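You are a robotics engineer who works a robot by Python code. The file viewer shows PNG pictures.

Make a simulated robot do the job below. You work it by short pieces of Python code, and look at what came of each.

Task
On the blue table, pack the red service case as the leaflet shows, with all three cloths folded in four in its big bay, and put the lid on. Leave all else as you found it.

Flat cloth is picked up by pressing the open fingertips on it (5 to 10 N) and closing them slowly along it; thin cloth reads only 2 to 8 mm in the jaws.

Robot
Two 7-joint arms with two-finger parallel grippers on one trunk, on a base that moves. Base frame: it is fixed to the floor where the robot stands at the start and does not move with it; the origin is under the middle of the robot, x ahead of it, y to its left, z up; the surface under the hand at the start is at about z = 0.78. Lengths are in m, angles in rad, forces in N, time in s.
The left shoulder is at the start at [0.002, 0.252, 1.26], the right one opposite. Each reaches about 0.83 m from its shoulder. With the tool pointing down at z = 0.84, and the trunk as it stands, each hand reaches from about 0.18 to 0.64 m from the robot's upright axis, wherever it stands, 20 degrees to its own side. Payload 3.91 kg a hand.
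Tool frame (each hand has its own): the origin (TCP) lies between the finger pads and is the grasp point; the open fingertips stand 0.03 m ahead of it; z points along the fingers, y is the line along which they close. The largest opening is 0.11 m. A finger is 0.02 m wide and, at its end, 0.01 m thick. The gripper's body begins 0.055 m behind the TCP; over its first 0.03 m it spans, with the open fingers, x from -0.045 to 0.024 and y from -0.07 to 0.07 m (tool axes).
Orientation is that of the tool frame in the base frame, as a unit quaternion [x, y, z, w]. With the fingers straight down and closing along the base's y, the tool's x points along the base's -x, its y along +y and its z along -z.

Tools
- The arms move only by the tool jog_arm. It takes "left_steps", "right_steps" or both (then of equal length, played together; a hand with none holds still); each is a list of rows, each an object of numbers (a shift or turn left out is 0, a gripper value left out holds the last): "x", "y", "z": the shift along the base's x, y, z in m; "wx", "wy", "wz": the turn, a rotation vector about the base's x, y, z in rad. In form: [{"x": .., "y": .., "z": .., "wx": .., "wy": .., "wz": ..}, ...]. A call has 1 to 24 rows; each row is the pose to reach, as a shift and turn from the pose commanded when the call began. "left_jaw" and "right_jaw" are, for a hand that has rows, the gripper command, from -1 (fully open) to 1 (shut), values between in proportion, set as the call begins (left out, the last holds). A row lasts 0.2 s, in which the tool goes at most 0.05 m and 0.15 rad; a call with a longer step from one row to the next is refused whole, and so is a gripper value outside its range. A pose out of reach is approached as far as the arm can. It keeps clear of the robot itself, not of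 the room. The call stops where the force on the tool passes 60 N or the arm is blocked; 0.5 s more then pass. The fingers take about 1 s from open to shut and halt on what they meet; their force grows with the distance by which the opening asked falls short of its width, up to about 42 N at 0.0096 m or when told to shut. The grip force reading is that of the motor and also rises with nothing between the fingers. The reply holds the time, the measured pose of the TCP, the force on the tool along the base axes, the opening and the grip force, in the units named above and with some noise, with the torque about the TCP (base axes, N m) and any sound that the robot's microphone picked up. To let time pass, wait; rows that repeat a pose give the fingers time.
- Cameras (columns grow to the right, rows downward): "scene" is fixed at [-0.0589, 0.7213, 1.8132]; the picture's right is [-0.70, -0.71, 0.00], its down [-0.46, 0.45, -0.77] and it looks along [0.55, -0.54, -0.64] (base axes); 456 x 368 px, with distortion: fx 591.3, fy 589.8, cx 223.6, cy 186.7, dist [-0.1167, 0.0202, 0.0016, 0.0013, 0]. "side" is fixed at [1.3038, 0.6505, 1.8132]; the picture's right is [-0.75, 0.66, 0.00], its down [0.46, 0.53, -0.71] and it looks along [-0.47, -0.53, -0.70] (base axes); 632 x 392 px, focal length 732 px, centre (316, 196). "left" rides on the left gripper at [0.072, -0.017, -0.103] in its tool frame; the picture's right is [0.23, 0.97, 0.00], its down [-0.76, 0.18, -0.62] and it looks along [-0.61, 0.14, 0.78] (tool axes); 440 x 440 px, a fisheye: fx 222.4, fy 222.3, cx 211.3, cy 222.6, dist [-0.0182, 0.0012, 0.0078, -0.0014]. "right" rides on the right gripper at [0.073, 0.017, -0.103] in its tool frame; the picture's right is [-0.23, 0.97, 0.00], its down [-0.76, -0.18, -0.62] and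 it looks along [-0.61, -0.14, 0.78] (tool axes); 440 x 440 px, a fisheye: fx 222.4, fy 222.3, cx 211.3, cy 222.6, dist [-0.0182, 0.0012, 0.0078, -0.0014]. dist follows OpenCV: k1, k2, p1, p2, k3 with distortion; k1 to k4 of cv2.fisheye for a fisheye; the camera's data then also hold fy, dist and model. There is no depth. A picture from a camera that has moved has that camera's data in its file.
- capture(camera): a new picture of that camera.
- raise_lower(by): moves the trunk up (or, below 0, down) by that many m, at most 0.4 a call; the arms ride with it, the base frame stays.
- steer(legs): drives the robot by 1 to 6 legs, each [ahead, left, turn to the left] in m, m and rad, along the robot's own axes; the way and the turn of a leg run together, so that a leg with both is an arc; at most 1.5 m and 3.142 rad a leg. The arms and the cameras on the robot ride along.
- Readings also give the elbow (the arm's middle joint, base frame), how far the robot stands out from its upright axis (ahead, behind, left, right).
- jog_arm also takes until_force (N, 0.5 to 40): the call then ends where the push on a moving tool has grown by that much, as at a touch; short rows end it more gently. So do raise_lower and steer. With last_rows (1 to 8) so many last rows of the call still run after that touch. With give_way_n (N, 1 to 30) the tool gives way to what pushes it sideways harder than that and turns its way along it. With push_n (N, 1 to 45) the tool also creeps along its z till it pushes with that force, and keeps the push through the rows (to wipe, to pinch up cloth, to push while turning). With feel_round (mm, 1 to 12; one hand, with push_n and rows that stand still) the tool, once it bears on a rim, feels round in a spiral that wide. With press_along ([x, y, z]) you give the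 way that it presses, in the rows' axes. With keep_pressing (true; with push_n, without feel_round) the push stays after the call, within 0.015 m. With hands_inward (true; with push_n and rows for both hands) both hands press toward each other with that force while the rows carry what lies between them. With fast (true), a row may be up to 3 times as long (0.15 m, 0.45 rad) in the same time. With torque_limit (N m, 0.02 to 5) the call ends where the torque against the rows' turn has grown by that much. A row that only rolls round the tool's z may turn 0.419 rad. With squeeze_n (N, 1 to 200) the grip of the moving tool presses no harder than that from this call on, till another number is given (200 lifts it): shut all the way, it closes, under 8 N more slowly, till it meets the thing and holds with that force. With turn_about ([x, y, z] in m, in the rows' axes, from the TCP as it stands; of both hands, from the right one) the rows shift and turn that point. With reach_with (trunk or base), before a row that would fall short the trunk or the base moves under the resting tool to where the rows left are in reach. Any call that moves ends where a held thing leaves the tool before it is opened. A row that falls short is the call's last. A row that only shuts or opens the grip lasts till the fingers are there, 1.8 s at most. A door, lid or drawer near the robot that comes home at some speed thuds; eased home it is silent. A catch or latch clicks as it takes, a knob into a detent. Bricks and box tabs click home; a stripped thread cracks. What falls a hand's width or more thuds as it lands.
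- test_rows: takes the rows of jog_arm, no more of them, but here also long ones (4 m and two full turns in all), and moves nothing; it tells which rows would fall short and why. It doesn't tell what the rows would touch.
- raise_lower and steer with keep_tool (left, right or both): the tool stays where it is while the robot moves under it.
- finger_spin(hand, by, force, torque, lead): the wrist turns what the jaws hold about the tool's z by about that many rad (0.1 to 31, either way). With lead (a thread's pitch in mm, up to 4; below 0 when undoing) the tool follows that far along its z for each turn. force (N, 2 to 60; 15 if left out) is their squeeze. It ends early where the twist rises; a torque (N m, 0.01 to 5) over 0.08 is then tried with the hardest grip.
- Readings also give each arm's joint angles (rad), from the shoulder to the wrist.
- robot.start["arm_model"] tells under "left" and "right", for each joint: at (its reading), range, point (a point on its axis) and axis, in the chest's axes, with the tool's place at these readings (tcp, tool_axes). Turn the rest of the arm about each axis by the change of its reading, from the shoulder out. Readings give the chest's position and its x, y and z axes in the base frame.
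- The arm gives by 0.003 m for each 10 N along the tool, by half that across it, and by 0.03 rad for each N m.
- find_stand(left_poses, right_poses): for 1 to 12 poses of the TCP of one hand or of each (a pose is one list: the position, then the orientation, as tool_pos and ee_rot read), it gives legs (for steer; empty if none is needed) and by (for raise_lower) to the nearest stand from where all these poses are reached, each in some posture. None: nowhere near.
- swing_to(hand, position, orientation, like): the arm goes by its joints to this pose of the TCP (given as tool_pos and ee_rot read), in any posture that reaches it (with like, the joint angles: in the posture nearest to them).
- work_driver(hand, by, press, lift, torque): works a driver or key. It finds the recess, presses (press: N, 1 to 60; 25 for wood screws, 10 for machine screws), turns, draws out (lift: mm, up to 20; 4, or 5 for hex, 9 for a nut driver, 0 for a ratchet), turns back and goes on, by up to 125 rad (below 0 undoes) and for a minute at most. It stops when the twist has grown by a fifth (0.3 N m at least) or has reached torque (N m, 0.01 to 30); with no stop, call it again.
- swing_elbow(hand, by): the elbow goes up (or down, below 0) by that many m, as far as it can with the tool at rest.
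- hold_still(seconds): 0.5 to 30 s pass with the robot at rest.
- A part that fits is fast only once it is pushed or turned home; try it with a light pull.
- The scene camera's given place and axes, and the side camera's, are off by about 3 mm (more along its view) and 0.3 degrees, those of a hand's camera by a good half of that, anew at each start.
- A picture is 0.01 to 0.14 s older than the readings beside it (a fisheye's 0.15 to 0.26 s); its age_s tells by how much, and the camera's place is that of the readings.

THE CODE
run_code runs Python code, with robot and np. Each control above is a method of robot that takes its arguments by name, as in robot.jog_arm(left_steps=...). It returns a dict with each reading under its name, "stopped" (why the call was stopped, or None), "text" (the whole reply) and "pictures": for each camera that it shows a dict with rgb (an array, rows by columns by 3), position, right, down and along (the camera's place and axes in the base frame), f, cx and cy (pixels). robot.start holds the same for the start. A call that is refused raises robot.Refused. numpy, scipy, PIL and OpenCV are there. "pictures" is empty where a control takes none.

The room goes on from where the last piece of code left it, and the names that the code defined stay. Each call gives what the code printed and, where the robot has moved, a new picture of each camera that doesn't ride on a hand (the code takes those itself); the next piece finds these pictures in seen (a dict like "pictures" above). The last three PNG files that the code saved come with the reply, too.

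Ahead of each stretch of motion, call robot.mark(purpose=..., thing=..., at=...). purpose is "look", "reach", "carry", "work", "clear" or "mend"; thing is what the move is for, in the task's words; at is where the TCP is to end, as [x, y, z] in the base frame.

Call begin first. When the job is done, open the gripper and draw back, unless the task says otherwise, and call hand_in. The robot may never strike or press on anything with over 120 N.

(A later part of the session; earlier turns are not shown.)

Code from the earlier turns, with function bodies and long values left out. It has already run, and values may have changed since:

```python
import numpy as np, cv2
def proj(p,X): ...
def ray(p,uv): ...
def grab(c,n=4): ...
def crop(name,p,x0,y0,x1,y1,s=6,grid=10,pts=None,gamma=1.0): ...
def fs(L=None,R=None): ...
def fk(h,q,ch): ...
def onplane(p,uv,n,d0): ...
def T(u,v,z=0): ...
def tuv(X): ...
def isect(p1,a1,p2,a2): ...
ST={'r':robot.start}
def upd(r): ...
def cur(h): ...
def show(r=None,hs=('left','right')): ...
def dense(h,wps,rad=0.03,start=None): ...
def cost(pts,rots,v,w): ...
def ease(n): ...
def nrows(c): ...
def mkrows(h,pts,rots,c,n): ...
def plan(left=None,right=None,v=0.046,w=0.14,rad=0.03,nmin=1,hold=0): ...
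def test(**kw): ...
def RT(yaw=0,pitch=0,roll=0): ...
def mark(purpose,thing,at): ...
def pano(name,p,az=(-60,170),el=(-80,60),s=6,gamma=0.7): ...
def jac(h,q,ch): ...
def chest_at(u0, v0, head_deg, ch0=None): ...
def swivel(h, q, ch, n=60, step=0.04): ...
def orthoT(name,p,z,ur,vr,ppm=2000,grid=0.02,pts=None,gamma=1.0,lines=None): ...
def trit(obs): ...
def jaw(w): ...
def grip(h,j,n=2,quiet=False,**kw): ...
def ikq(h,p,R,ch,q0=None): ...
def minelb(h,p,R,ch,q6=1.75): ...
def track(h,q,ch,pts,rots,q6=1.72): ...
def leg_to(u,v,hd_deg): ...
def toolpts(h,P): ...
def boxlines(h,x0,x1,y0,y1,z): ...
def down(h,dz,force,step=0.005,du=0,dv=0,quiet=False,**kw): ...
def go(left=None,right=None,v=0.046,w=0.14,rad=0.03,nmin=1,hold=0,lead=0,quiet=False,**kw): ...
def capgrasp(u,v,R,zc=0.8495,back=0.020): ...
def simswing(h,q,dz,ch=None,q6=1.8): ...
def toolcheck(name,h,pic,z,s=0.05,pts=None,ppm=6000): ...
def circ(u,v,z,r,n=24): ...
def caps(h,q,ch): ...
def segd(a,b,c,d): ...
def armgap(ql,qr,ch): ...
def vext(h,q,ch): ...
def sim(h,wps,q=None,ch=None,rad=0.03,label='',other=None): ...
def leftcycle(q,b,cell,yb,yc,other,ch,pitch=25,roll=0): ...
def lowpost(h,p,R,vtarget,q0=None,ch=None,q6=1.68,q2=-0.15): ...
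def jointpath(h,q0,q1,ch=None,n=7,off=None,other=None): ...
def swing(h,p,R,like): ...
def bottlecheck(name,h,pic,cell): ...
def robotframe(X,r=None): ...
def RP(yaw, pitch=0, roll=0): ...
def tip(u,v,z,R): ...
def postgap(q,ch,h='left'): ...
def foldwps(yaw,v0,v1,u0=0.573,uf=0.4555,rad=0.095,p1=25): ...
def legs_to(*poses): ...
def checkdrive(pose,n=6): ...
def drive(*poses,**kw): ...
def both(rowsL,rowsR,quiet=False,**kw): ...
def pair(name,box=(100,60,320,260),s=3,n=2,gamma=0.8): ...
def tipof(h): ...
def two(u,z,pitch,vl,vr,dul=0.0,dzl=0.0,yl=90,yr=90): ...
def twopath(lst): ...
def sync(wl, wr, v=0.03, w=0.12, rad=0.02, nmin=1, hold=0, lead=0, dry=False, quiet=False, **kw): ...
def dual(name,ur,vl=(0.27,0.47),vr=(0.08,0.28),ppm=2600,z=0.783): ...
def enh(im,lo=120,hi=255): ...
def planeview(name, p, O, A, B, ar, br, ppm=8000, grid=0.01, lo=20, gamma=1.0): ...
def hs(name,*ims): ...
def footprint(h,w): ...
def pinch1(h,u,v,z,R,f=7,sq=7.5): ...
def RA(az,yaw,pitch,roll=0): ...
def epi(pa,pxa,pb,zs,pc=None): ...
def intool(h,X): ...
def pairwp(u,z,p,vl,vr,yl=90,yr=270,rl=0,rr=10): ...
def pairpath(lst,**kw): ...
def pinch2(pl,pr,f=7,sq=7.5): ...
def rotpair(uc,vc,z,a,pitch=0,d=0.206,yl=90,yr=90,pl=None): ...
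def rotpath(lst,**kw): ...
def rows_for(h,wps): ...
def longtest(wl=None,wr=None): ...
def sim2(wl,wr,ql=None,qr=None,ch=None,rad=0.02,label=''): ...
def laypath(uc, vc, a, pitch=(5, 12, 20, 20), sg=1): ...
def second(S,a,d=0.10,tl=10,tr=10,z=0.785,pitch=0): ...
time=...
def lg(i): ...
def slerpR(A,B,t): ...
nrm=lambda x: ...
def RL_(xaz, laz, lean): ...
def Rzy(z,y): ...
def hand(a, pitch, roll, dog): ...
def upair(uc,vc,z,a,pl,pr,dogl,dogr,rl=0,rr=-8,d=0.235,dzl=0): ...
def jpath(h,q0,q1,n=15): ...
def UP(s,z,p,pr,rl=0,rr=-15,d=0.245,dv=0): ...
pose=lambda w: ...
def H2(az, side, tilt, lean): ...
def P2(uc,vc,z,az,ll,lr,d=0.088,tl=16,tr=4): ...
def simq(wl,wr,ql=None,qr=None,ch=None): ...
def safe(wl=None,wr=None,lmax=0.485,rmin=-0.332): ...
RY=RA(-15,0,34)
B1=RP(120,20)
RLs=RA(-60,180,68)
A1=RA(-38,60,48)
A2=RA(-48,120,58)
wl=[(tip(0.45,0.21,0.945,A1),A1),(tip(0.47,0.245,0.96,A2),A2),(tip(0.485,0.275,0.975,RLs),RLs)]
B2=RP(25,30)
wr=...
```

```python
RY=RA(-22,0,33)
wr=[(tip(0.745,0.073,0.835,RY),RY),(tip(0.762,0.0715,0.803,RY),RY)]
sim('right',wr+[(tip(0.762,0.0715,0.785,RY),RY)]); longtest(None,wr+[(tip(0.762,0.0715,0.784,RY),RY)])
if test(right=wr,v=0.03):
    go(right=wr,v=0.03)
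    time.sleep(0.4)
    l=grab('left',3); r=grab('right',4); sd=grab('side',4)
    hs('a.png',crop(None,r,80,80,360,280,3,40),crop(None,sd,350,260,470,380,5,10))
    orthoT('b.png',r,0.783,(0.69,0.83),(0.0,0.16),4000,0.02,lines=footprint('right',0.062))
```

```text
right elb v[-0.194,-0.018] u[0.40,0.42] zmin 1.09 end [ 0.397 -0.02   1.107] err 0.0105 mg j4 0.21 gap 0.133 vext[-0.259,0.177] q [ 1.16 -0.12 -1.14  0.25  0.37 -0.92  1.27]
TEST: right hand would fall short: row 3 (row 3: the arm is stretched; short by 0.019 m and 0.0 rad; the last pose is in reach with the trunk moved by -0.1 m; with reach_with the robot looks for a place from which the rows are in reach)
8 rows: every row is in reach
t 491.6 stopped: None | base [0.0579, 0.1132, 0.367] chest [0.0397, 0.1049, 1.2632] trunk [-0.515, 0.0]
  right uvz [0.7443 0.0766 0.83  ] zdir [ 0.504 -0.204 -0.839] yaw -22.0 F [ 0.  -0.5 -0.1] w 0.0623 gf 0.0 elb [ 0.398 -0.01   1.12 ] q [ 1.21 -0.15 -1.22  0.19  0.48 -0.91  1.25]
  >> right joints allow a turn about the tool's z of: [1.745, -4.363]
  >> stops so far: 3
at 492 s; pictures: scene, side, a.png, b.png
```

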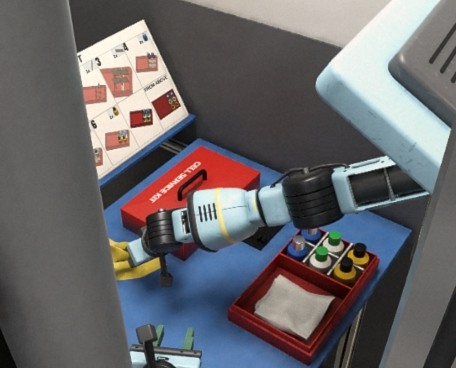

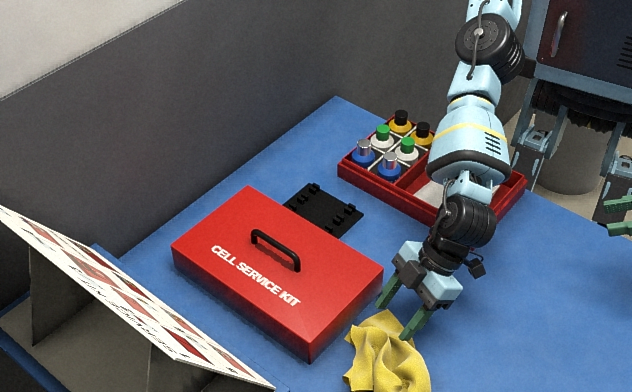

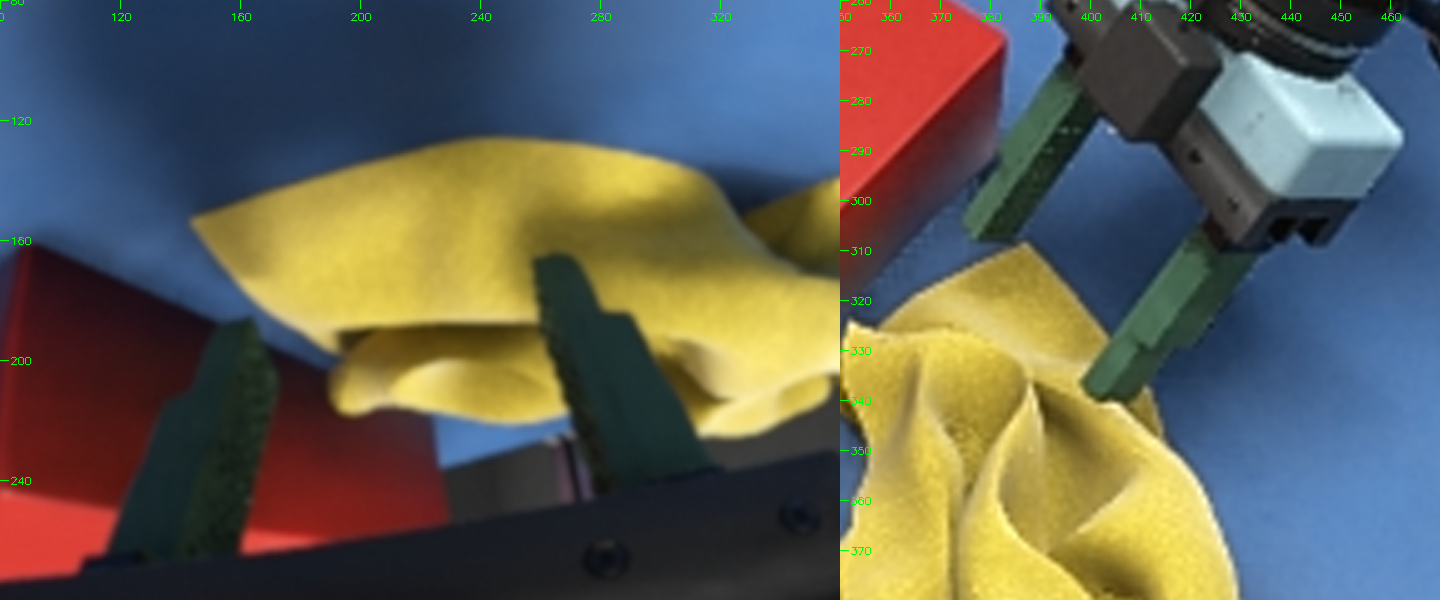

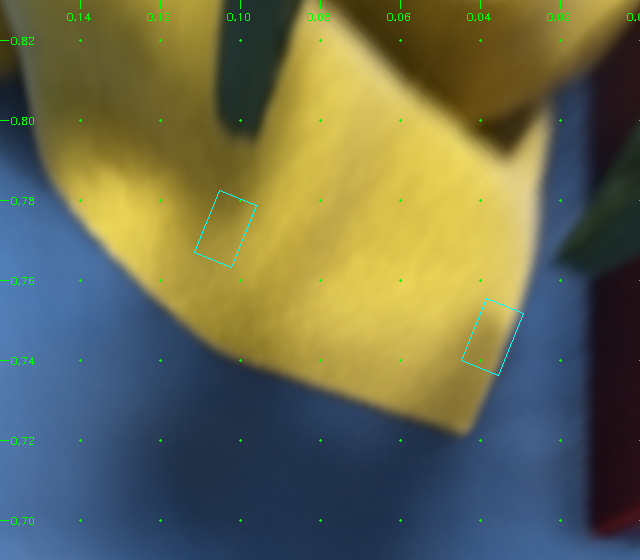

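```python
mark('reach','yellow cloth corner',tip(0.762,0.0715,0.785,RY))
r=upd(robot.raise_lower(by=-0.09,keep_tool='both')); show(r)
longtest(None,[(tip(0.761,0.0745,0.784,RY),RY)]); sim('right',[(tip(0.761,0.0745,0.784,RY),RY)])
```

```text
t 494.9 stopped: None | base [0.0579, 0.1132, 0.367] chest [0.092, 0.1252, 1.175] trunk [-0.425, 0.09]
  left uvz [0.4706 0.2988 0.9859] zdir [ 0.466 -0.804 -0.37 ] yaw 120.0 F [ 0.1 -0.2  0.4] w 0.04 gf 0.0 elb [0.177 0.351 0.848] q [ 0.62 -0.1   0.15  2.22  1.09 -1.82  2.38]
  right uvz [0.745  0.0769 0.83  ] zdir [ 0.504 -0.204 -0.839] yaw -22.0 F [-0.6 -0.4 -0.1] w 0.0623 gf 0.2 elb [ 0.467 -0.134  0.995] q [ 1.4   0.26 -1.11  1.22  0.37 -1.51  1.41]
  >> stops so far: 3
TEST: every row is in reach
 right elb v[-0.133,-0.126] u[0.46,0.47] zmin 0.99 end [ 0.463 -0.126  0.989] err 0.0000 mg j6 0.49 gap 0.141 vext[-0.199,0.179] q [ 1.38  0.23 -1.12  1.16  0.35 -1.46  1.42]
at 495 s; pictures: scene, side
```

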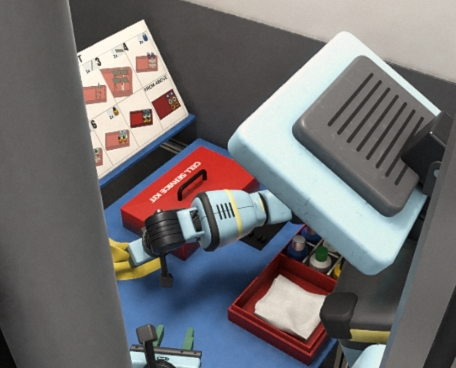

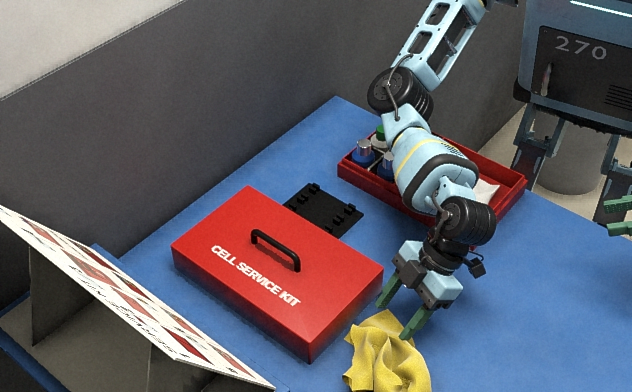

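```python
RY=RA(-21,0,25)
mark('work','yellow cloth: pinch the corner',tip(0.7615,0.076,0.786,RY))
go(right=[(tip(0.7605,0.076,0.789,RY),RY)],v=0.02,quiet=True)
rows=[dict(z=-0.001) for i in range(4)]
try:
    both(None,rows,push_n=7,press_along=[0,0,-1],quiet=True); PA=dict(press_along=[0,0,-1])
except robot.Refused as e:
    print(e); both(None,rows,push_n=7,quiet=True); PA={}
F=ST['r']['right_force']; print('pressed',tipof('right'),tuv(F))
if F[2]>4:
    both(None,[{},{}],push_n=7,squeeze_n=7.5,right_jaw=1.0,**PA)
l=grab('left',3); r=grab('right',4); sd=grab('side',4)
hs('a.png',crop(None,r,80,80,360,280,3,40),crop(None,sd,340,260,460,392,5,10))
crop('b.png',l,60,40,240,160,6,20);
```

```text
pressed [0.7607 0.0768 0.7834] [-0.0949 -0.5924  7.5   ]
t 502.0 stopped: None | base [0.0579, 0.1132, 0.367] chest [0.0912, 0.125, 1.1747] trunk [-0.425, 0.09]
  right uvz [0.749  0.0821 0.8104] zdir [ 0.403 -0.148 -0.903] yaw -20.8 F [-0.8  0.2  6.9] w 0.0077 gf 8.8 elb [ 0.467 -0.119  0.996] q [ 1.4   0.21 -1.05  1.08  0.47 -1.46  1.3 ]
  >> right joints allow a turn about the tool's z of: [2.269, -4.538]
  >> stops so far: 3
at 502 s; pictures: scene, side, a.png, b.png
```

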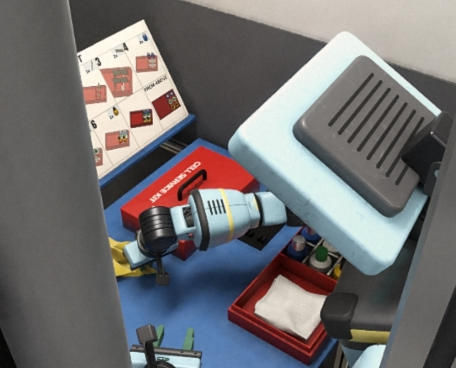

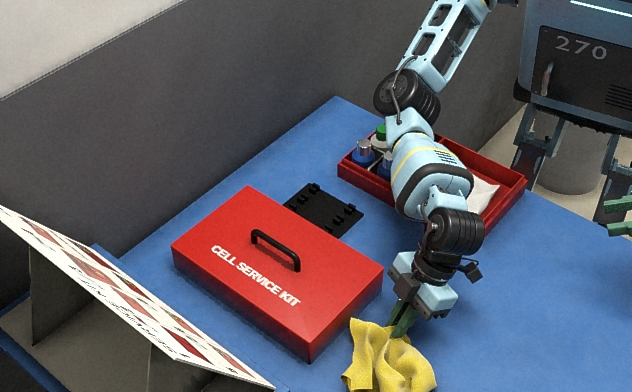

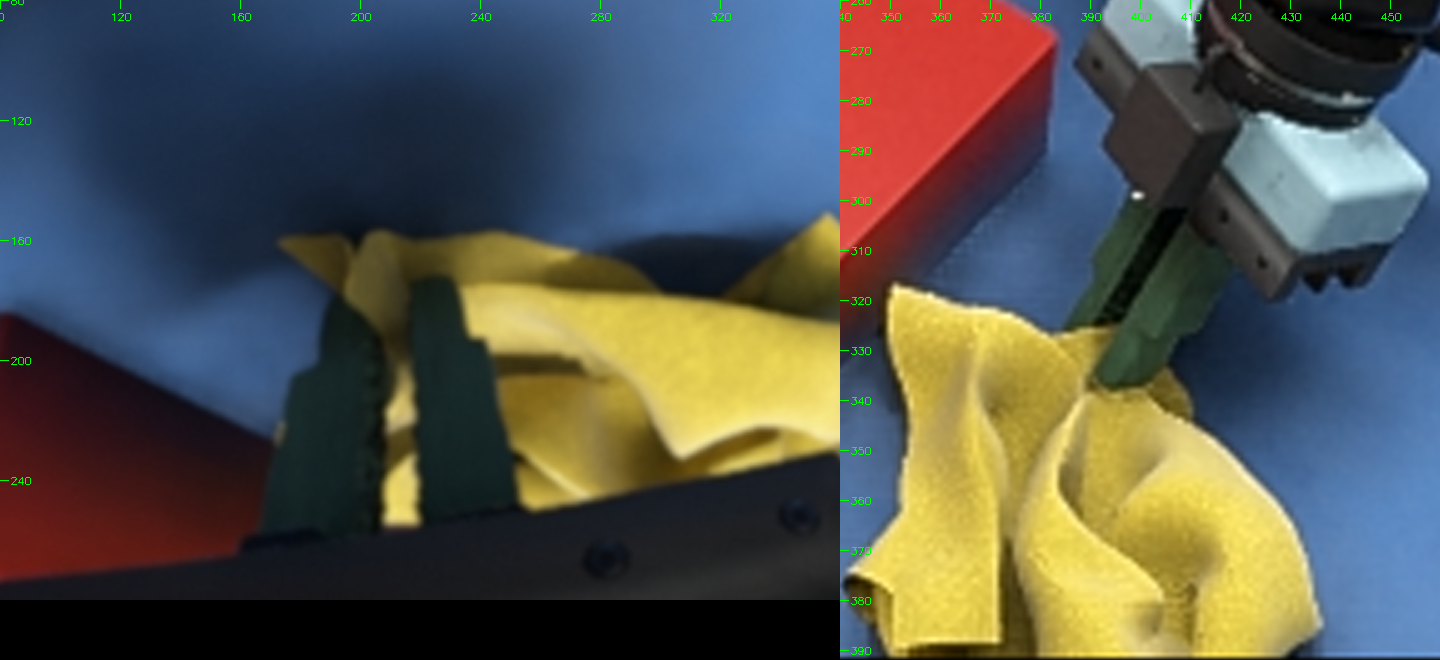

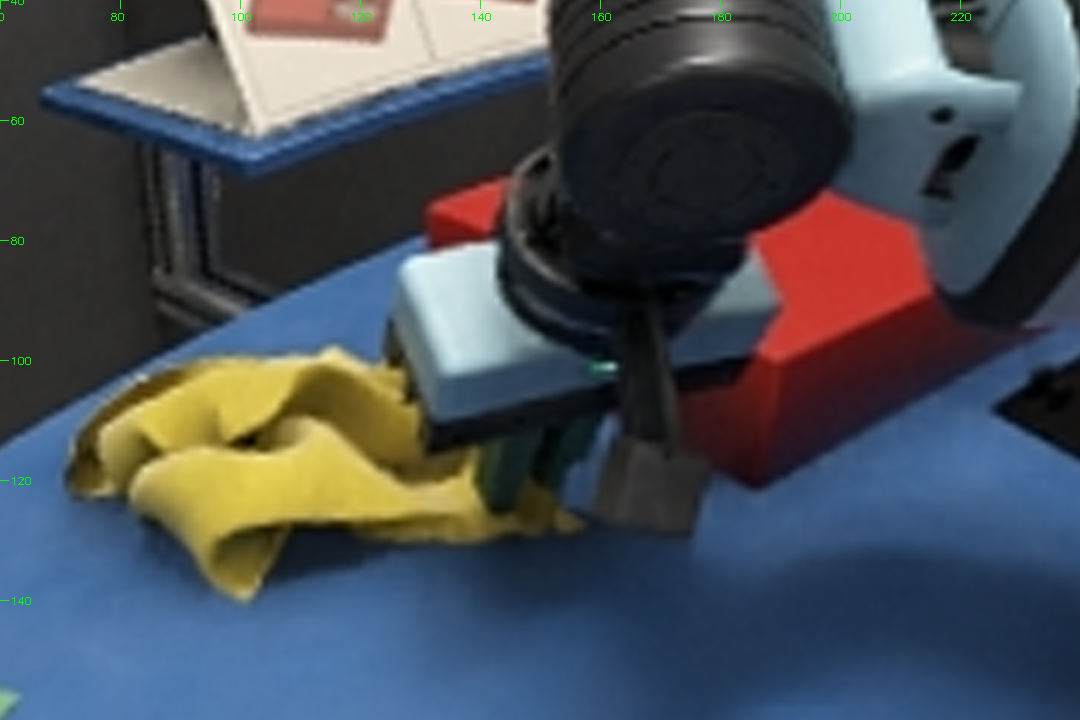

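```python
mark('carry','yellow cloth: lift it by the corner so it hangs',tip(0.62,0.14,1.16,RP(90,15)))
grip('right',1.0,2,squeeze_n=20)
pr_,Rr_=cur('right')
go(right=[(pr_+T(-0.012,0,0.025),Rr_)],v=0.02)
r=upd(robot.raise_lower(by=0.09,keep_tool='left')); show(r)
l=grab('left',3); r=grab('right',4); sd=grab('side',4)
hs('a.png',crop(None,r,80,60,360,280,3,40),crop(None,sd,340,240,460,392,5,10))
crop('b.png',l,60,20,240,160,6,20);
```

```text
t 502.5 stopped: None | base [0.0579, 0.1132, 0.367] chest [0.091, 0.125, 1.1747] trunk [-0.425, 0.09]
  right uvz [0.7488 0.082  0.8112] zdir [ 0.402 -0.149 -0.903] yaw -20.6 F [-0.8 -0.1  8. ] w 0.0047 gf 20.3 elb [ 0.467 -0.119  0.996] q [ 1.4   0.21 -1.06  1.08  0.47 -1.46  1.3 ]
  >> right joints allow a turn about the tool's z of: [2.269, -4.538]
  >> stops so far: 3
t 503.6 stopped: None | base [0.0579, 0.1132, 0.367] chest [0.0919, 0.1251, 1.1751] trunk [-0.425, 0.09]
  right uvz [0.7365 0.0812 0.832 ] zdir [ 0.388 -0.154 -0.909] yaw -21.2 F [-0.5 -0.3 -0.3] w 0.0022 gf 21.2 elb [ 0.469 -0.129  0.997] q [ 1.4   0.24 -1.04  1.18  0.49 -1.55  1.32]
  >> right joints allow a turn about the tool's z of: [2.269, -4.712]
  >> stops so far: 3
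t 505.7 stopped: None | base [0.0579, 0.1132, 0.367] chest [0.0404, 0.1051, 1.2627] trunk [-0.514, 0.0]
  left uvz [0.4711 0.2989 0.9837] zdir [ 0.463 -0.806 -0.369] yaw 119.9 F [ 0.1 -0.4  0.3] w 0.04 gf 0.0 elb [0.118 0.34  0.94 ] q [ 0.3  -0.1   0.16  1.88  1.04 -1.65  2.05]
  right uvz [0.7359 0.0806 0.9189] zdir [ 0.393 -0.148 -0.908] yaw -20.8 F [-0.5 -0.4 -0.2] w 0.0022 gf 21.3 elb [ 0.404 -0.063  1.092] q [ 1.09 -0.02 -0.6   0.78  0.11 -1.42  1.01]
  >> stops so far: 3
at 506 s; pictures: scene, side, a.png, b.png
```

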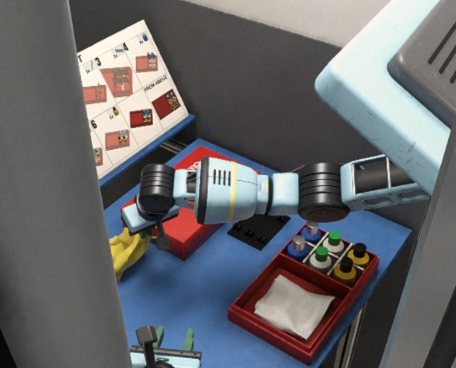

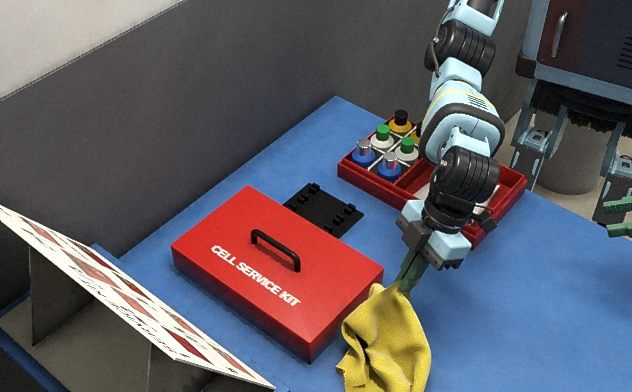

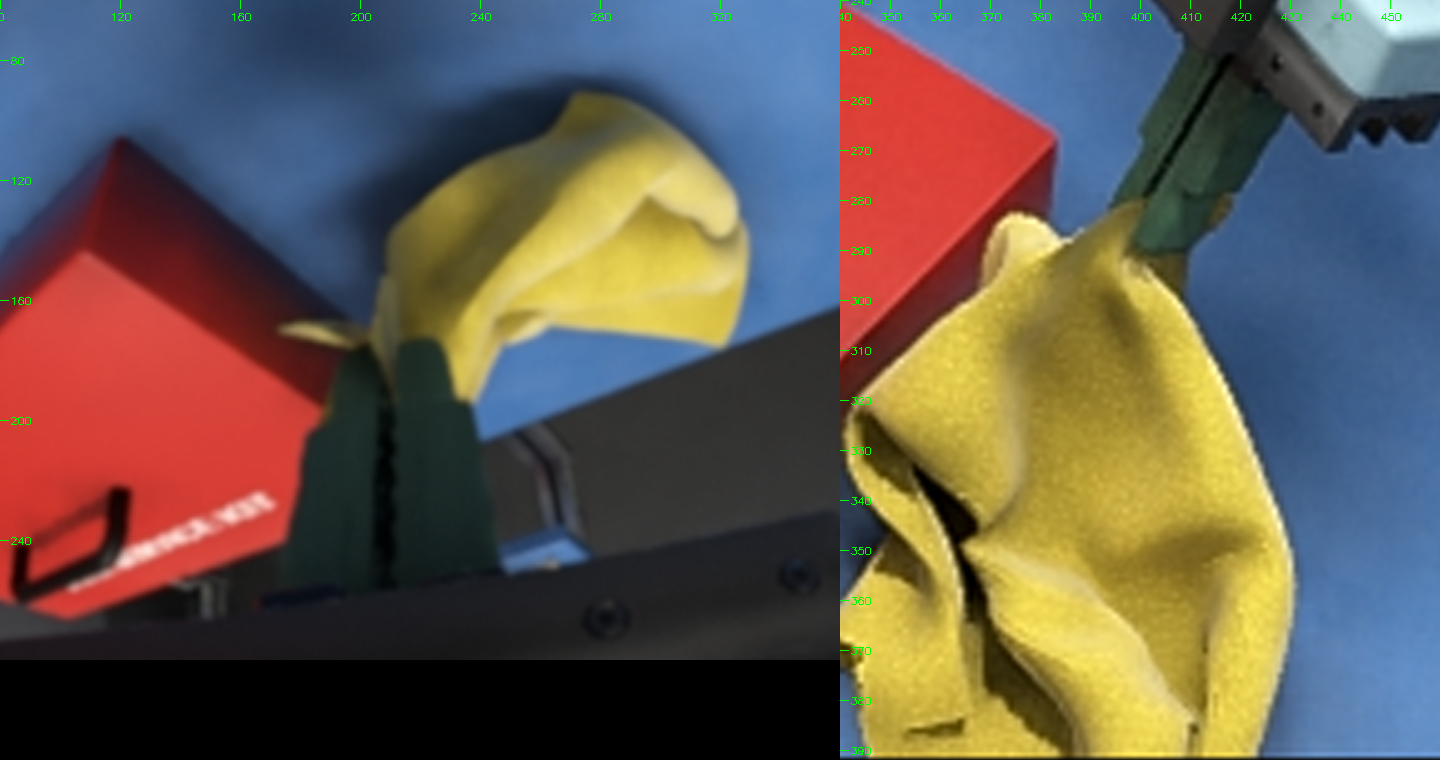

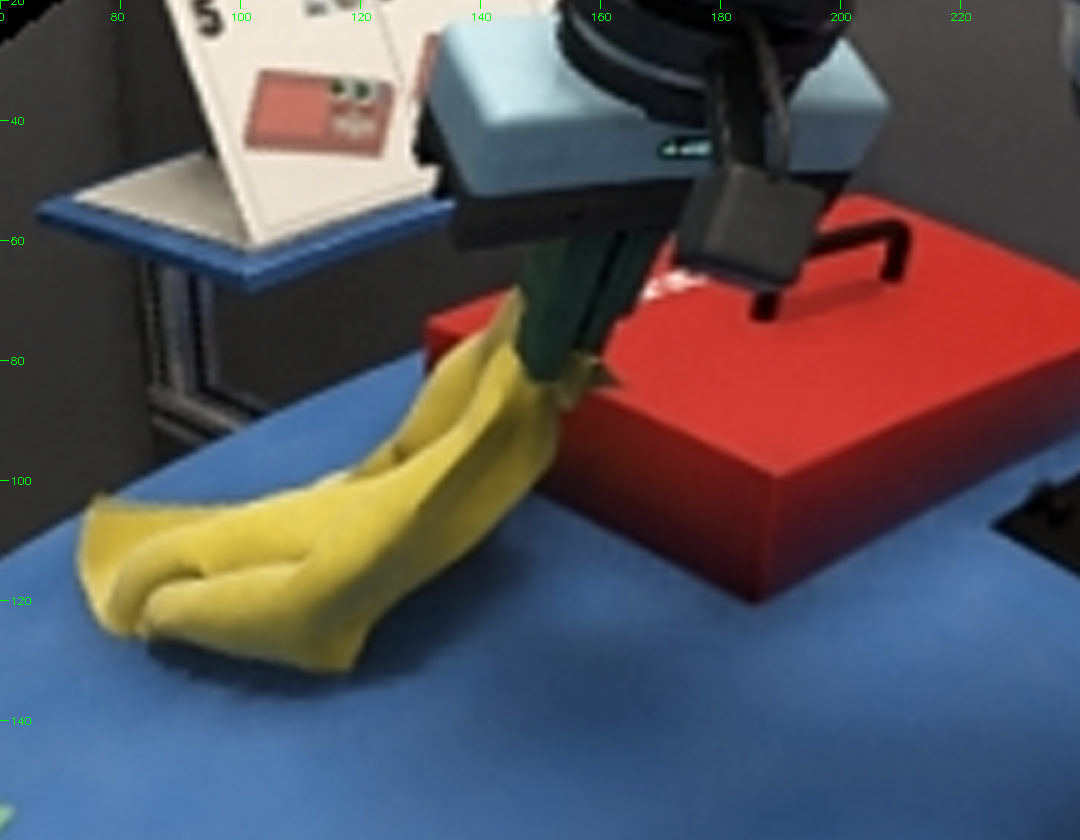

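```python
RH=RA(30,180,32)
w1=[(tip(0.71,0.095,0.98,RP(35,30)),RP(35,30)),(tip(0.675,0.11,1.06,RP(95,34)),RP(95,34))]
w2=[(tip(0.645,0.12,1.13,RP(150,34,5)),RP(150,34,5)),(tip(0.62,0.13,1.175,RH),RH)]
q=sim('right',w1); sim('right',w2,q=q); longtest(None,w1+w2)
if safe(None,w1+w2):
    pts,rots=dense('right',w1+w2,0.03); c=cost(pts,rots,0.03,0.145); n_=nrows(c[-1]); rows=mkrows('right',pts,rots,c,n_); print(n_)
    k=min(24,n_); 
    print(robot.test_rows(right_steps=rows[:k])['text'])
```

```text
right elb v[-0.157,-0.062] u[0.40,0.44] zmin 1.07 end [ 0.439 -0.157  1.138] err 0.0000 mg j6 0.28 gap 0.154 vext[-0.222,0.179] q [ 1.25  0.31 -1.01  1.57  0.55 -1.73 -0.55]
 right elb v[-0.207,-0.157] u[0.44,0.46] zmin 1.14 end [ 0.456 -0.207  1.246] err 0.0000 mg j6 0.26 gap 0.171 vext[-0.272,0.191] q [ 1.6   0.48 -1.15  1.74  1.12 -1.6  -2.3 ]
TEST: right hand would fall short: row 4 (row 4: joint 6, 7 at its end (1 is at the shoulder); short by 0.008 m and 0.681 rad; another posture of the arm reaches the last pose; with reach_with the robot looks for a place from which the rows are in reach)
guard R elbow -0.207 q6 1.74 q7 2.29
29
right hand would fall short: row 23, 24 (row 23: joint 6, 7 at its end (1 is at the shoulder); short by 0.003 m and 1.396 rad; another posture of the arm reaches the last pose; with reach_with the robot looks for a place from which the rows are in reach)
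at 506 s; pictures: scene, side
```

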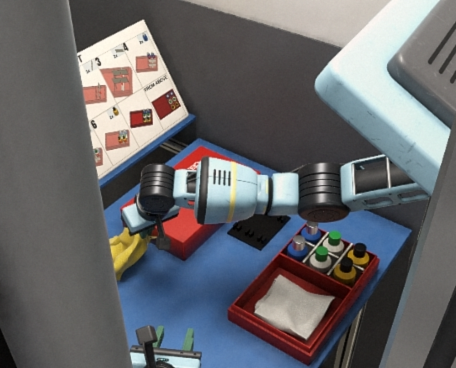

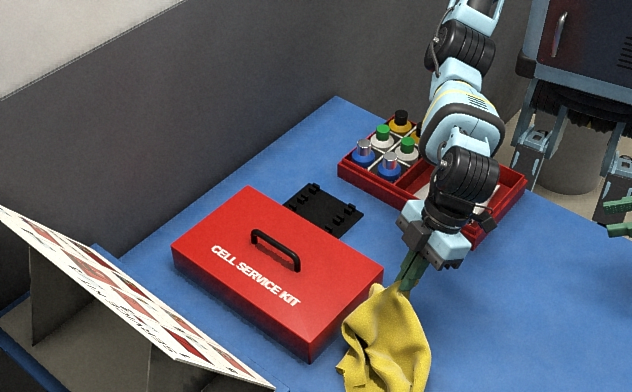

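```python
B=RP(125,36,5)
w1=[(tip(0.705,0.095,1.0,RP(30,32)),RP(30,32)),(tip(0.665,0.115,1.11,RP(85,37)),RP(85,37)),(tip(0.635,0.125,1.17,B),B)]
if safe(None,w1) and test(right=w1,v=0.03,w=0.14):
    go(right=w1,v=0.03,w=0.14)
    time.sleep(2)
    l=grab('left',3); r=grab('right',2); sd=grab('side',4); sc=grab('scene',4)
    hs('a.png',crop(None,l,0,0,440,320,1.6,40,gamma=0.8),crop(None,r,0,0,440,320,1.6,40))
    hs('b.png',crop(None,sd,400,90,570,310,4,20),crop(None,sc,110,140,260,340,4,20))
```

```text
guard R elbow -0.175 q6 1.77 q7 1.01
20 rows: every row is in reach
t 510.5 stopped: None | base [0.0579, 0.1132, 0.367] chest [0.0406, 0.1051, 1.2625] trunk [-0.514, 0.0]
  right uvz [0.6179 0.123  1.1959] zdir [ 0.593  0.073 -0.802] yaw 128.6 F [-0.3 -0.5 -0.4] w 0.0022 gf 21.2 elb [ 0.459 -0.166  1.216] q [ 1.51  0.35 -1.07  1.72  0.8  -1.83 -0.88]
  >> right joints allow a turn about the tool's z of: [4.014, -2.269]
  >> stops so far: 3
at 513 s; pictures: scene, side, a.png, b.png
```

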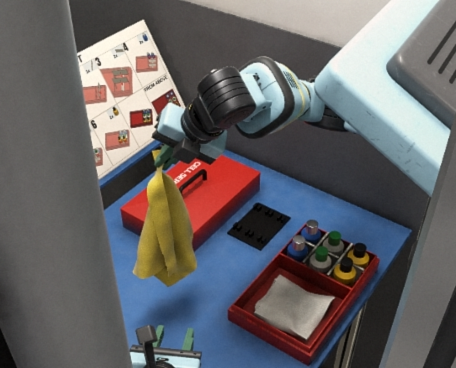

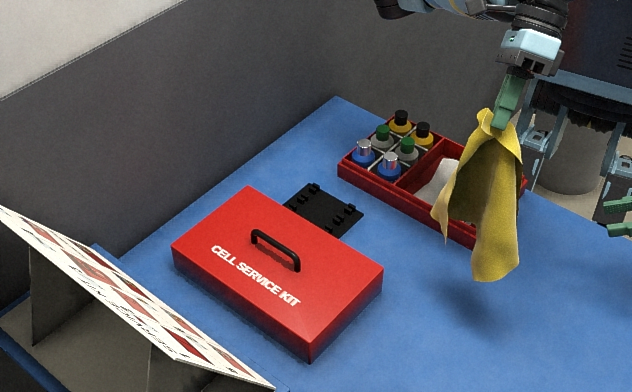

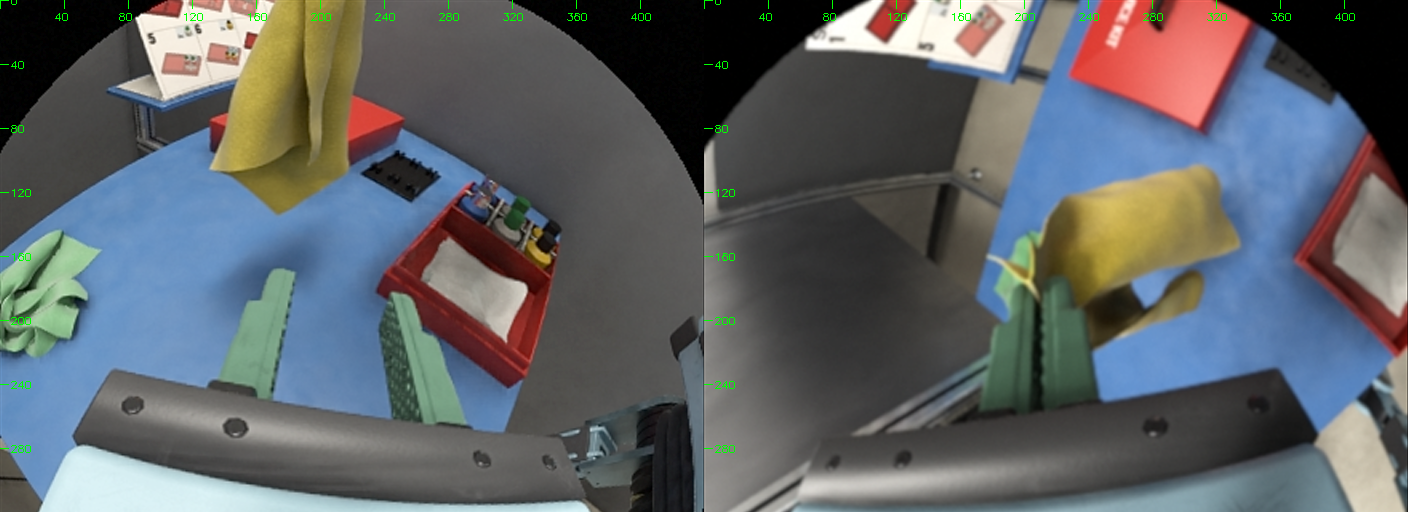

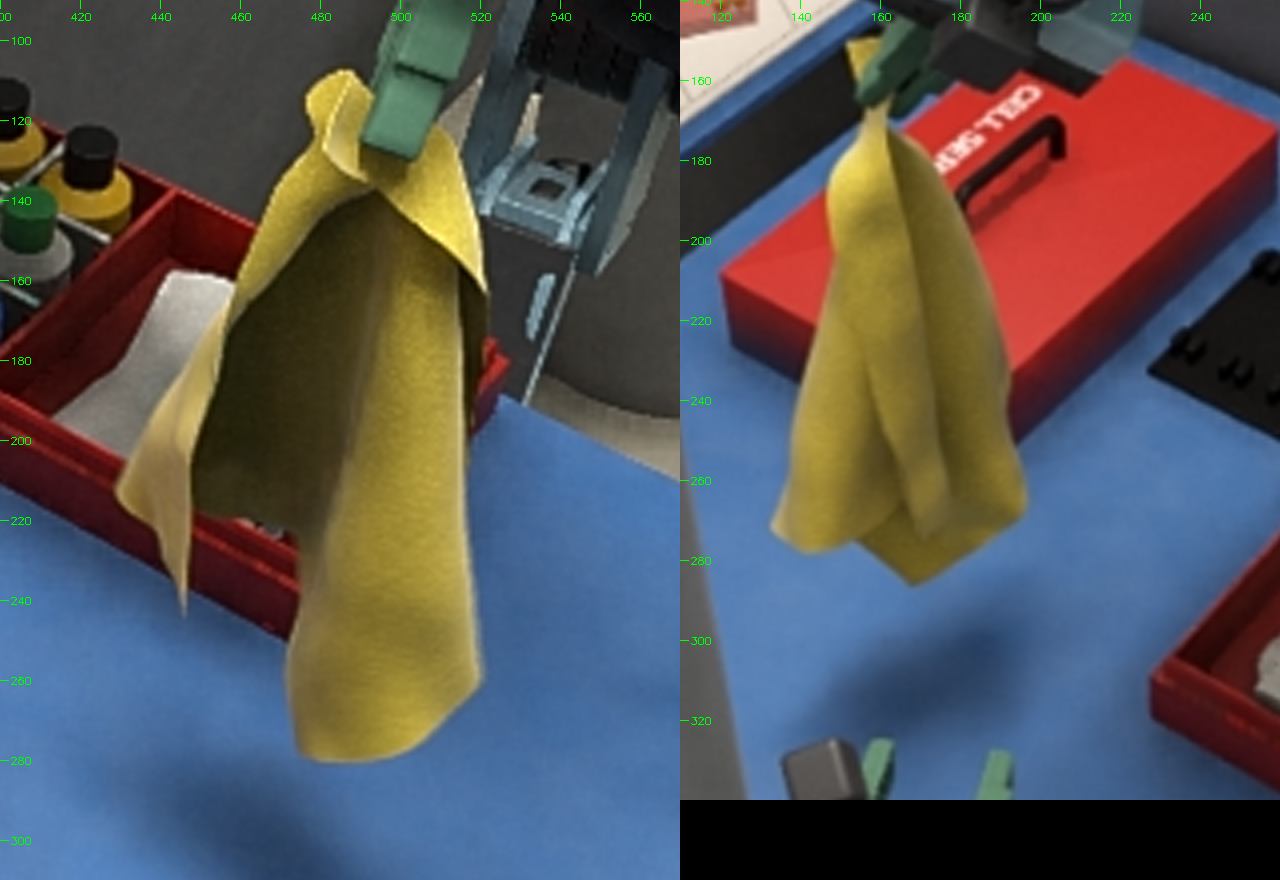

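```python
l=grab('left',6); r=grab('right',4); sd=grab('side',6); sc=grab('scene',8)
hs('a.png',crop(None,l,120,0,240,145,6,10,gamma=0.7),crop(None,sc,125,160,205,295,6.4,10,gamma=0.7))
crop('b.png',r,170,80,350,230,5,20,gamma=0.7)
print('D',trit([(l,(193,101)),(sc,(170,274))]))
print('C',trit([(l,(173,132)),(sc,(168,286))]))
print(tipof('right'))
```

```text
D (array([0.5946, 0.1581, 0.949 ]), [array([-3.8, -2.2]), array([2.7, 1.1])])
C (array([0.6457, 0.119 , 0.844 ]), [array([-1.1, -0.5]), array([0.9, 0.4])])
[0.6357 0.1252 1.1718]
at 514 s; pictures: a.png, b.png
```

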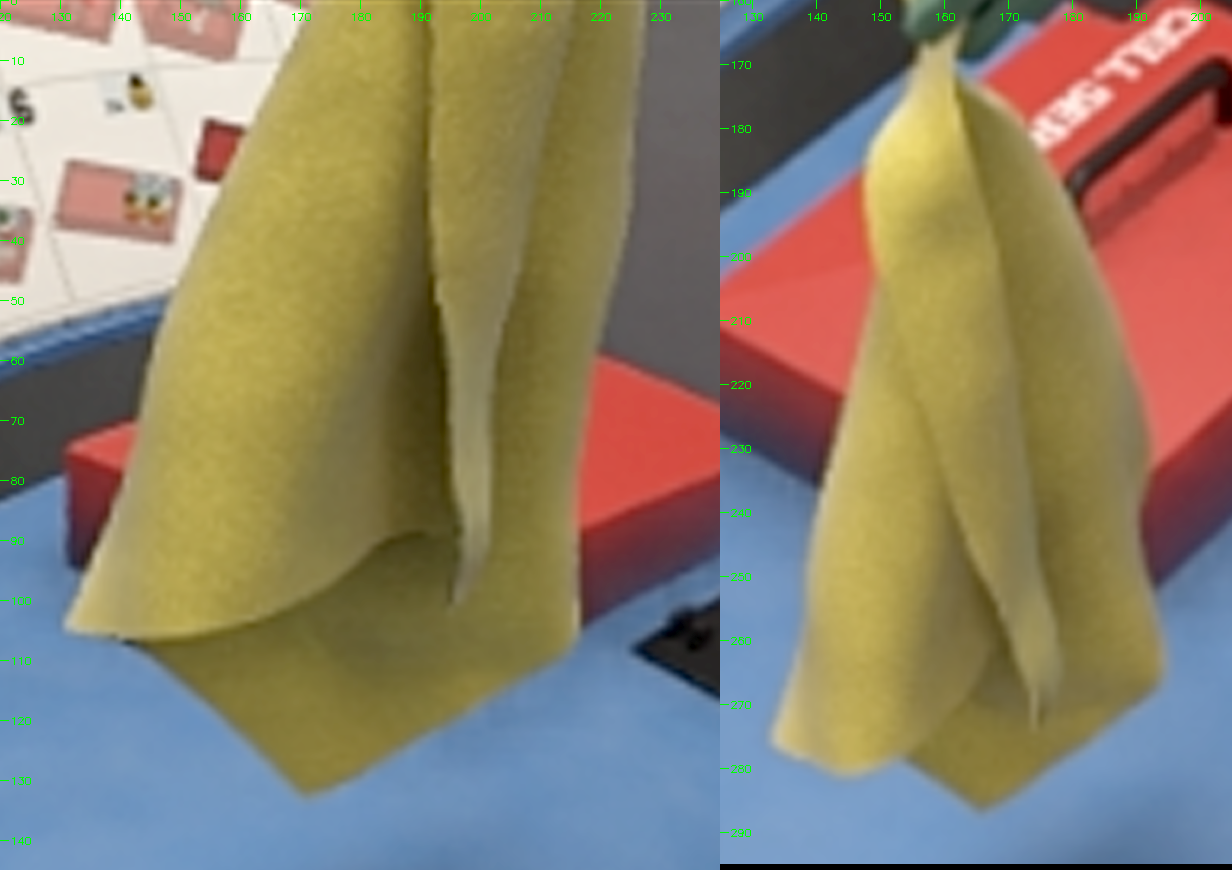

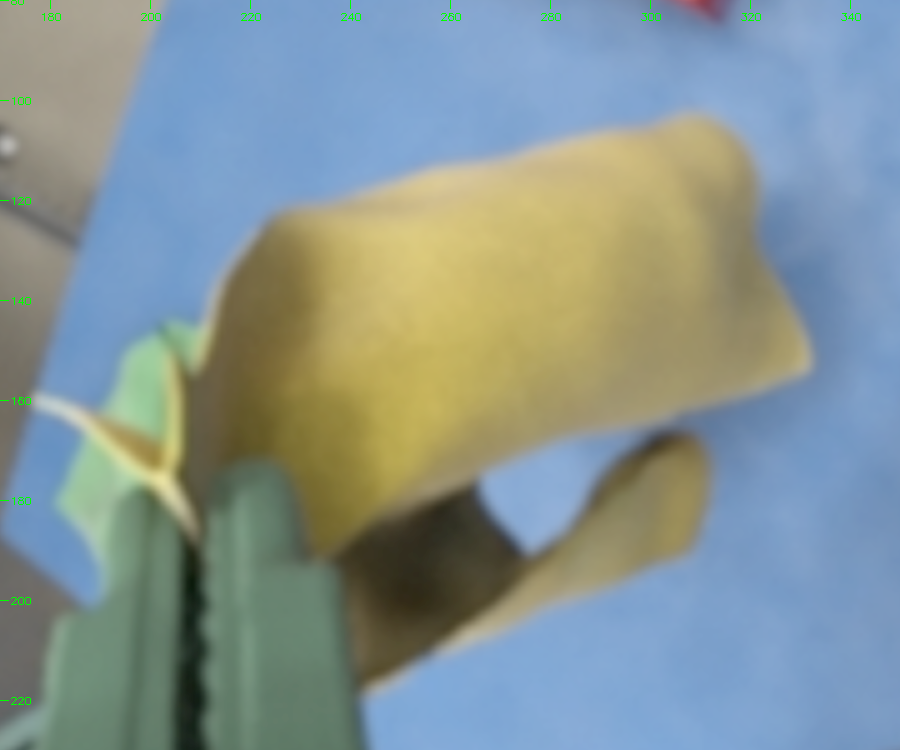

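```python
print('D',trit([(l,(195.5,101)),(sc,(174,274))]),trit([(l,(195.5,101)),(r,(308,190))]),trit([(l,(195.5,101)),(r,(308,190)),(sc,(174,274))]))
print('valley',trit([(l,(199,90)),(r,(306,166))]),trit([(l,(201,88)),(r,(312,172))]))
print('edge up',trit([(l,(195,70)),(sc,(166,247))]),trit([(l,(193,40)),(sc,(157,222))]))
for px in [(195.5,101),(195,80),(194,60)]:
    d=ray(l,[px])[0]
    print(px,[(np.round(tuv(l['position']+d*t),3),np.round(proj(r,l['position']+d*t)[0]),np.round(proj(sc,l['position']+d*t)[0])) for t in (0.25,0.27,0.29)])
```

```text
D (array([0.5921, 0.1523, 0.9467]), [array([-2.3, -1.3]), array([1.6, 0.7])]) (array([0.5825, 0.1672, 0.956 ]), [array([-2.4, -0.9]), array([1.9, 0.3])]) (array([0.5838, 0.1652, 0.959 ]), [array([-1.8, -3.9]), array([ 1.5, -0.7]), array([0.3, 2.4])])
valley (array([0.6031, 0.1362, 0.9542]), [array([-3.8, -1.5]), array([3.5, 0.4])]) (array([0.5941, 0.139 , 0.9601]), [array([-0.8, -0.3]), array([0.7, 0.1])])
edge up (array([0.6282, 0.1233, 0.9747]), [array([-5.8, -2.5]), array([4.2, 1.3])]) (array([0.6594, 0.105 , 1.0114]), [array([-8.2, -2.8]), array([6.1, 1.3])])
(195.5, 101) [(array([0.568, 0.184, 0.968]), array([310., 206.]), array([174., 283.])), (array([0.577, 0.17 , 0.958]), array([312., 194.]), array([175., 280.])), (array([0.587, 0.155, 0.948]), array([313., 181.]), array([177., 276.]))]
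(195, 80) [(array([0.578, 0.178, 0.989]), array([304., 204.]), array([171., 271.])), (array([0.588, 0.163, 0.981]), array([305., 190.]), array([173., 267.])), (array([0.598, 0.148, 0.972]), array([306., 177.]), array([174., 263.]))]
(194, 60) [(array([0.587, 0.175, 1.009]), array([297., 203.]), array([168., 260.])), (array([0.598, 0.159, 1.003]), array([297., 188.]), array([169., 256.])), (array([0.609, 0.144, 0.997]), array([297., 174.]), array([170., 251.]))]
at 514 s; pictures: none, as the robot has not moved
```

```python
C=np.array([0.579,0.168,0.957]); RG=RA(-60,180,76); zg=tuv(RG.apply([0,0,1])); xg=tuv(RG.apply([1,0,0]))
pre=C-0.022*zg+0.009*xg
wl=[(tip(*(pre-0.03*zg),RG),RG),(tip(*pre,RG),RG)]
mark('reach','yellow cloth: second corner',tip(*(C+0.025*zg+0.009*xg),RG))
l0=l
if safe(wl,None) and test(left=wl,v=0.025):
    go(left=wl,v=0.025,left_jaw=jaw(0.03))
    time.sleep(0.8)
    l=grab('left',4); r=grab('right',3); sc=grab('scene',4)
    hs('a.png',crop(None,l,140,60,300,240,4.5,20,gamma=0.7),crop(None,r,240,130,380,290,5,20,gamma=0.7))
    print(np.round(proj(l,T(*C))),intool('left',T(*C)))
```

```text
guard L elbow 0.339 ext 0.512 post 0.090 q6 1.65 q7 2.05
7 rows: every row is in reach
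t 516.5 stopped: None | base [0.0579, 0.1132, 0.367] chest [0.0408, 0.1053, 1.2623] trunk [-0.514, 0.0]
  left uvz [0.5557 0.2101 0.9795] zdir [ 0.477 -0.843 -0.247] yaw 119.6 F [ 0.3 -0.1  0.2] w 0.0298 gf 0.1 elb [0.168 0.322 0.959] q [ 0.45 -0.16 -0.03  1.55  1.07 -1.34  1.98]
  >> left joints allow a turn about the tool's z of: [5.061, 0.0]
  >> stops so far: 3
[[209. 182.]] [-0.0099  0.0004  0.0521]
at 517 s; pictures: scene, side, a.png
```

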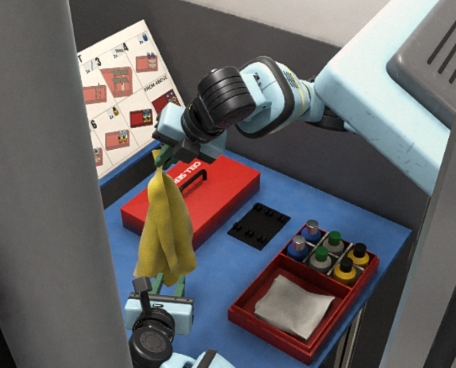

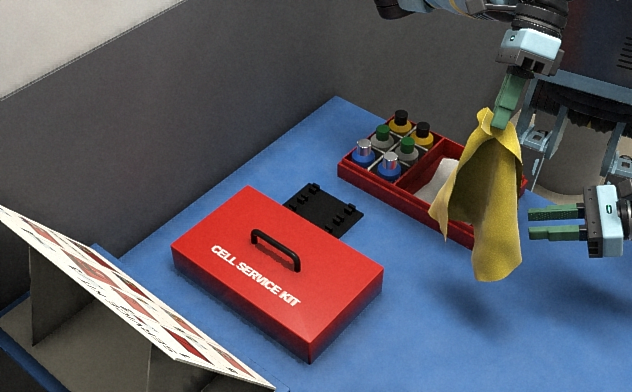

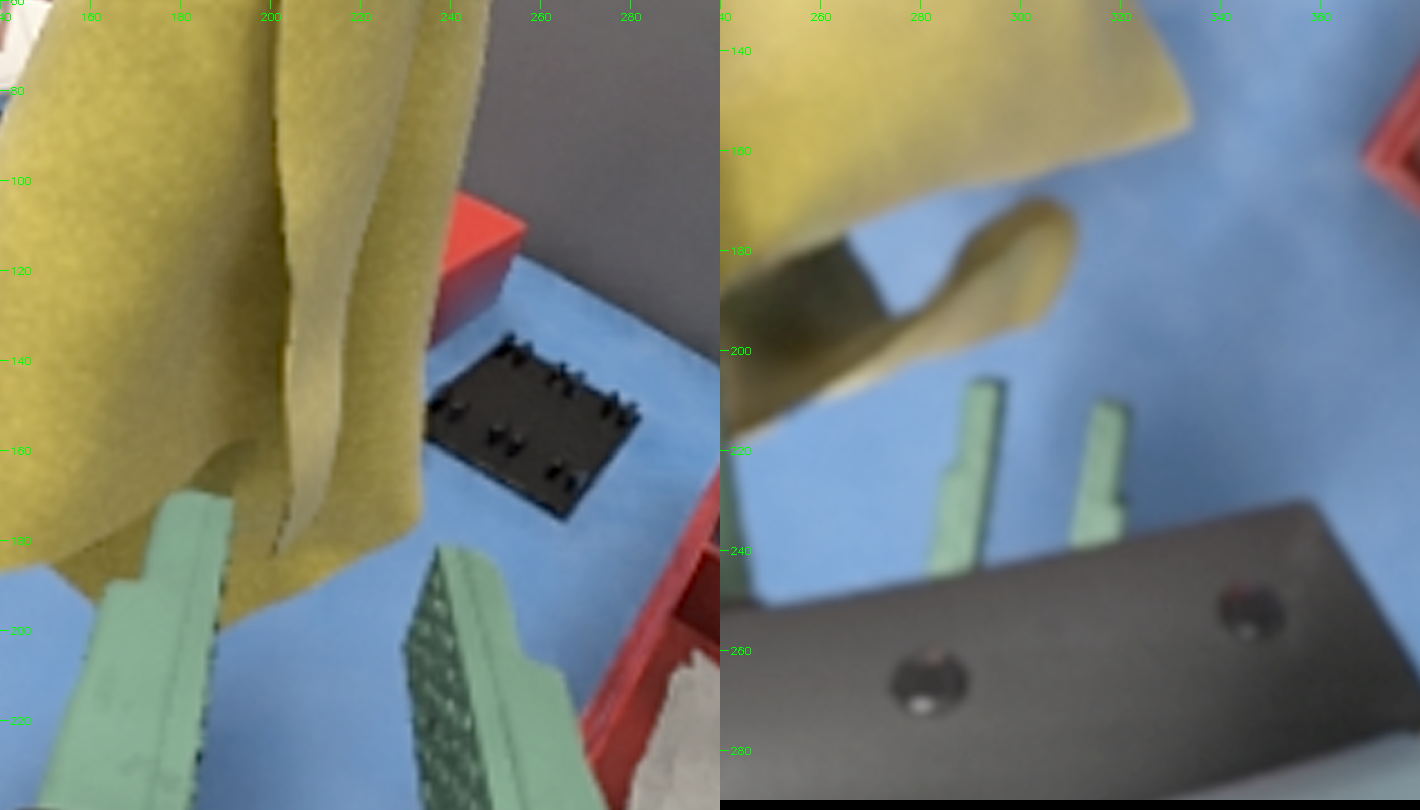

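```python
time.sleep(1.5); l=grab('left',4); r=grab('right',3)
hs('b.png',crop(None,l,170,140,250,210,8,10,gamma=0.7),crop(None,r,270,160,330,230,8,10,gamma=0.7))
print(trit([(l,(201,183)),(l0,(195.5,101))]),trit([(l,(201,183)),(r,(303,194))]))
C=np.array([0.584,0.169,0.957]); print(np.round(proj(l,T(*C))))
tg=C+0.024*zg+0.009*xg+np.array([-0.002,-0.001,0])
go(left=[(tip(*tg,RG),RG)],v=0.018)
time.sleep(0.8)
l=grab('left',4); r=grab('right',3)
hs('a.png',crop(None,l,140,100,300,260,4.5,20,gamma=0.7),crop(None,r,240,130,380,290,4.5,20,gamma=0.7))
print(np.round(proj(l,T(*C))),intool('left',T(*C)))
```

```text
(array([0.5834, 0.1659, 0.9527]), [array([ 4.1, -1. ]), array([-2.8,  0.7])]) (array([0.5852, 0.1769, 0.9598]), [array([-3.7, -1.8]), array([1.9, 0.6])])
[[204. 180.]]
t 517.8 stopped: None | base [0.0579, 0.1132, 0.367] chest [0.0409, 0.1055, 1.2622] trunk [-0.514, 0.0]
  left uvz [0.5803 0.1711 0.9669] zdir [ 0.485 -0.841 -0.241] yaw 120.1 F [0.1 0.1 0.4] w 0.0298 gf 0.0 elb [0.183 0.323 0.967] q [ 0.5  -0.16 -0.14  1.41  1.09 -1.18  1.96]
  >> left joints allow a turn about the tool's z of: [5.061, -0.175]
  >> stops so far: 3
[[205. 215.]] [-0.0087 -0.0022  0.0059]
at 519 s; pictures: scene, side, b.png, a.png
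```

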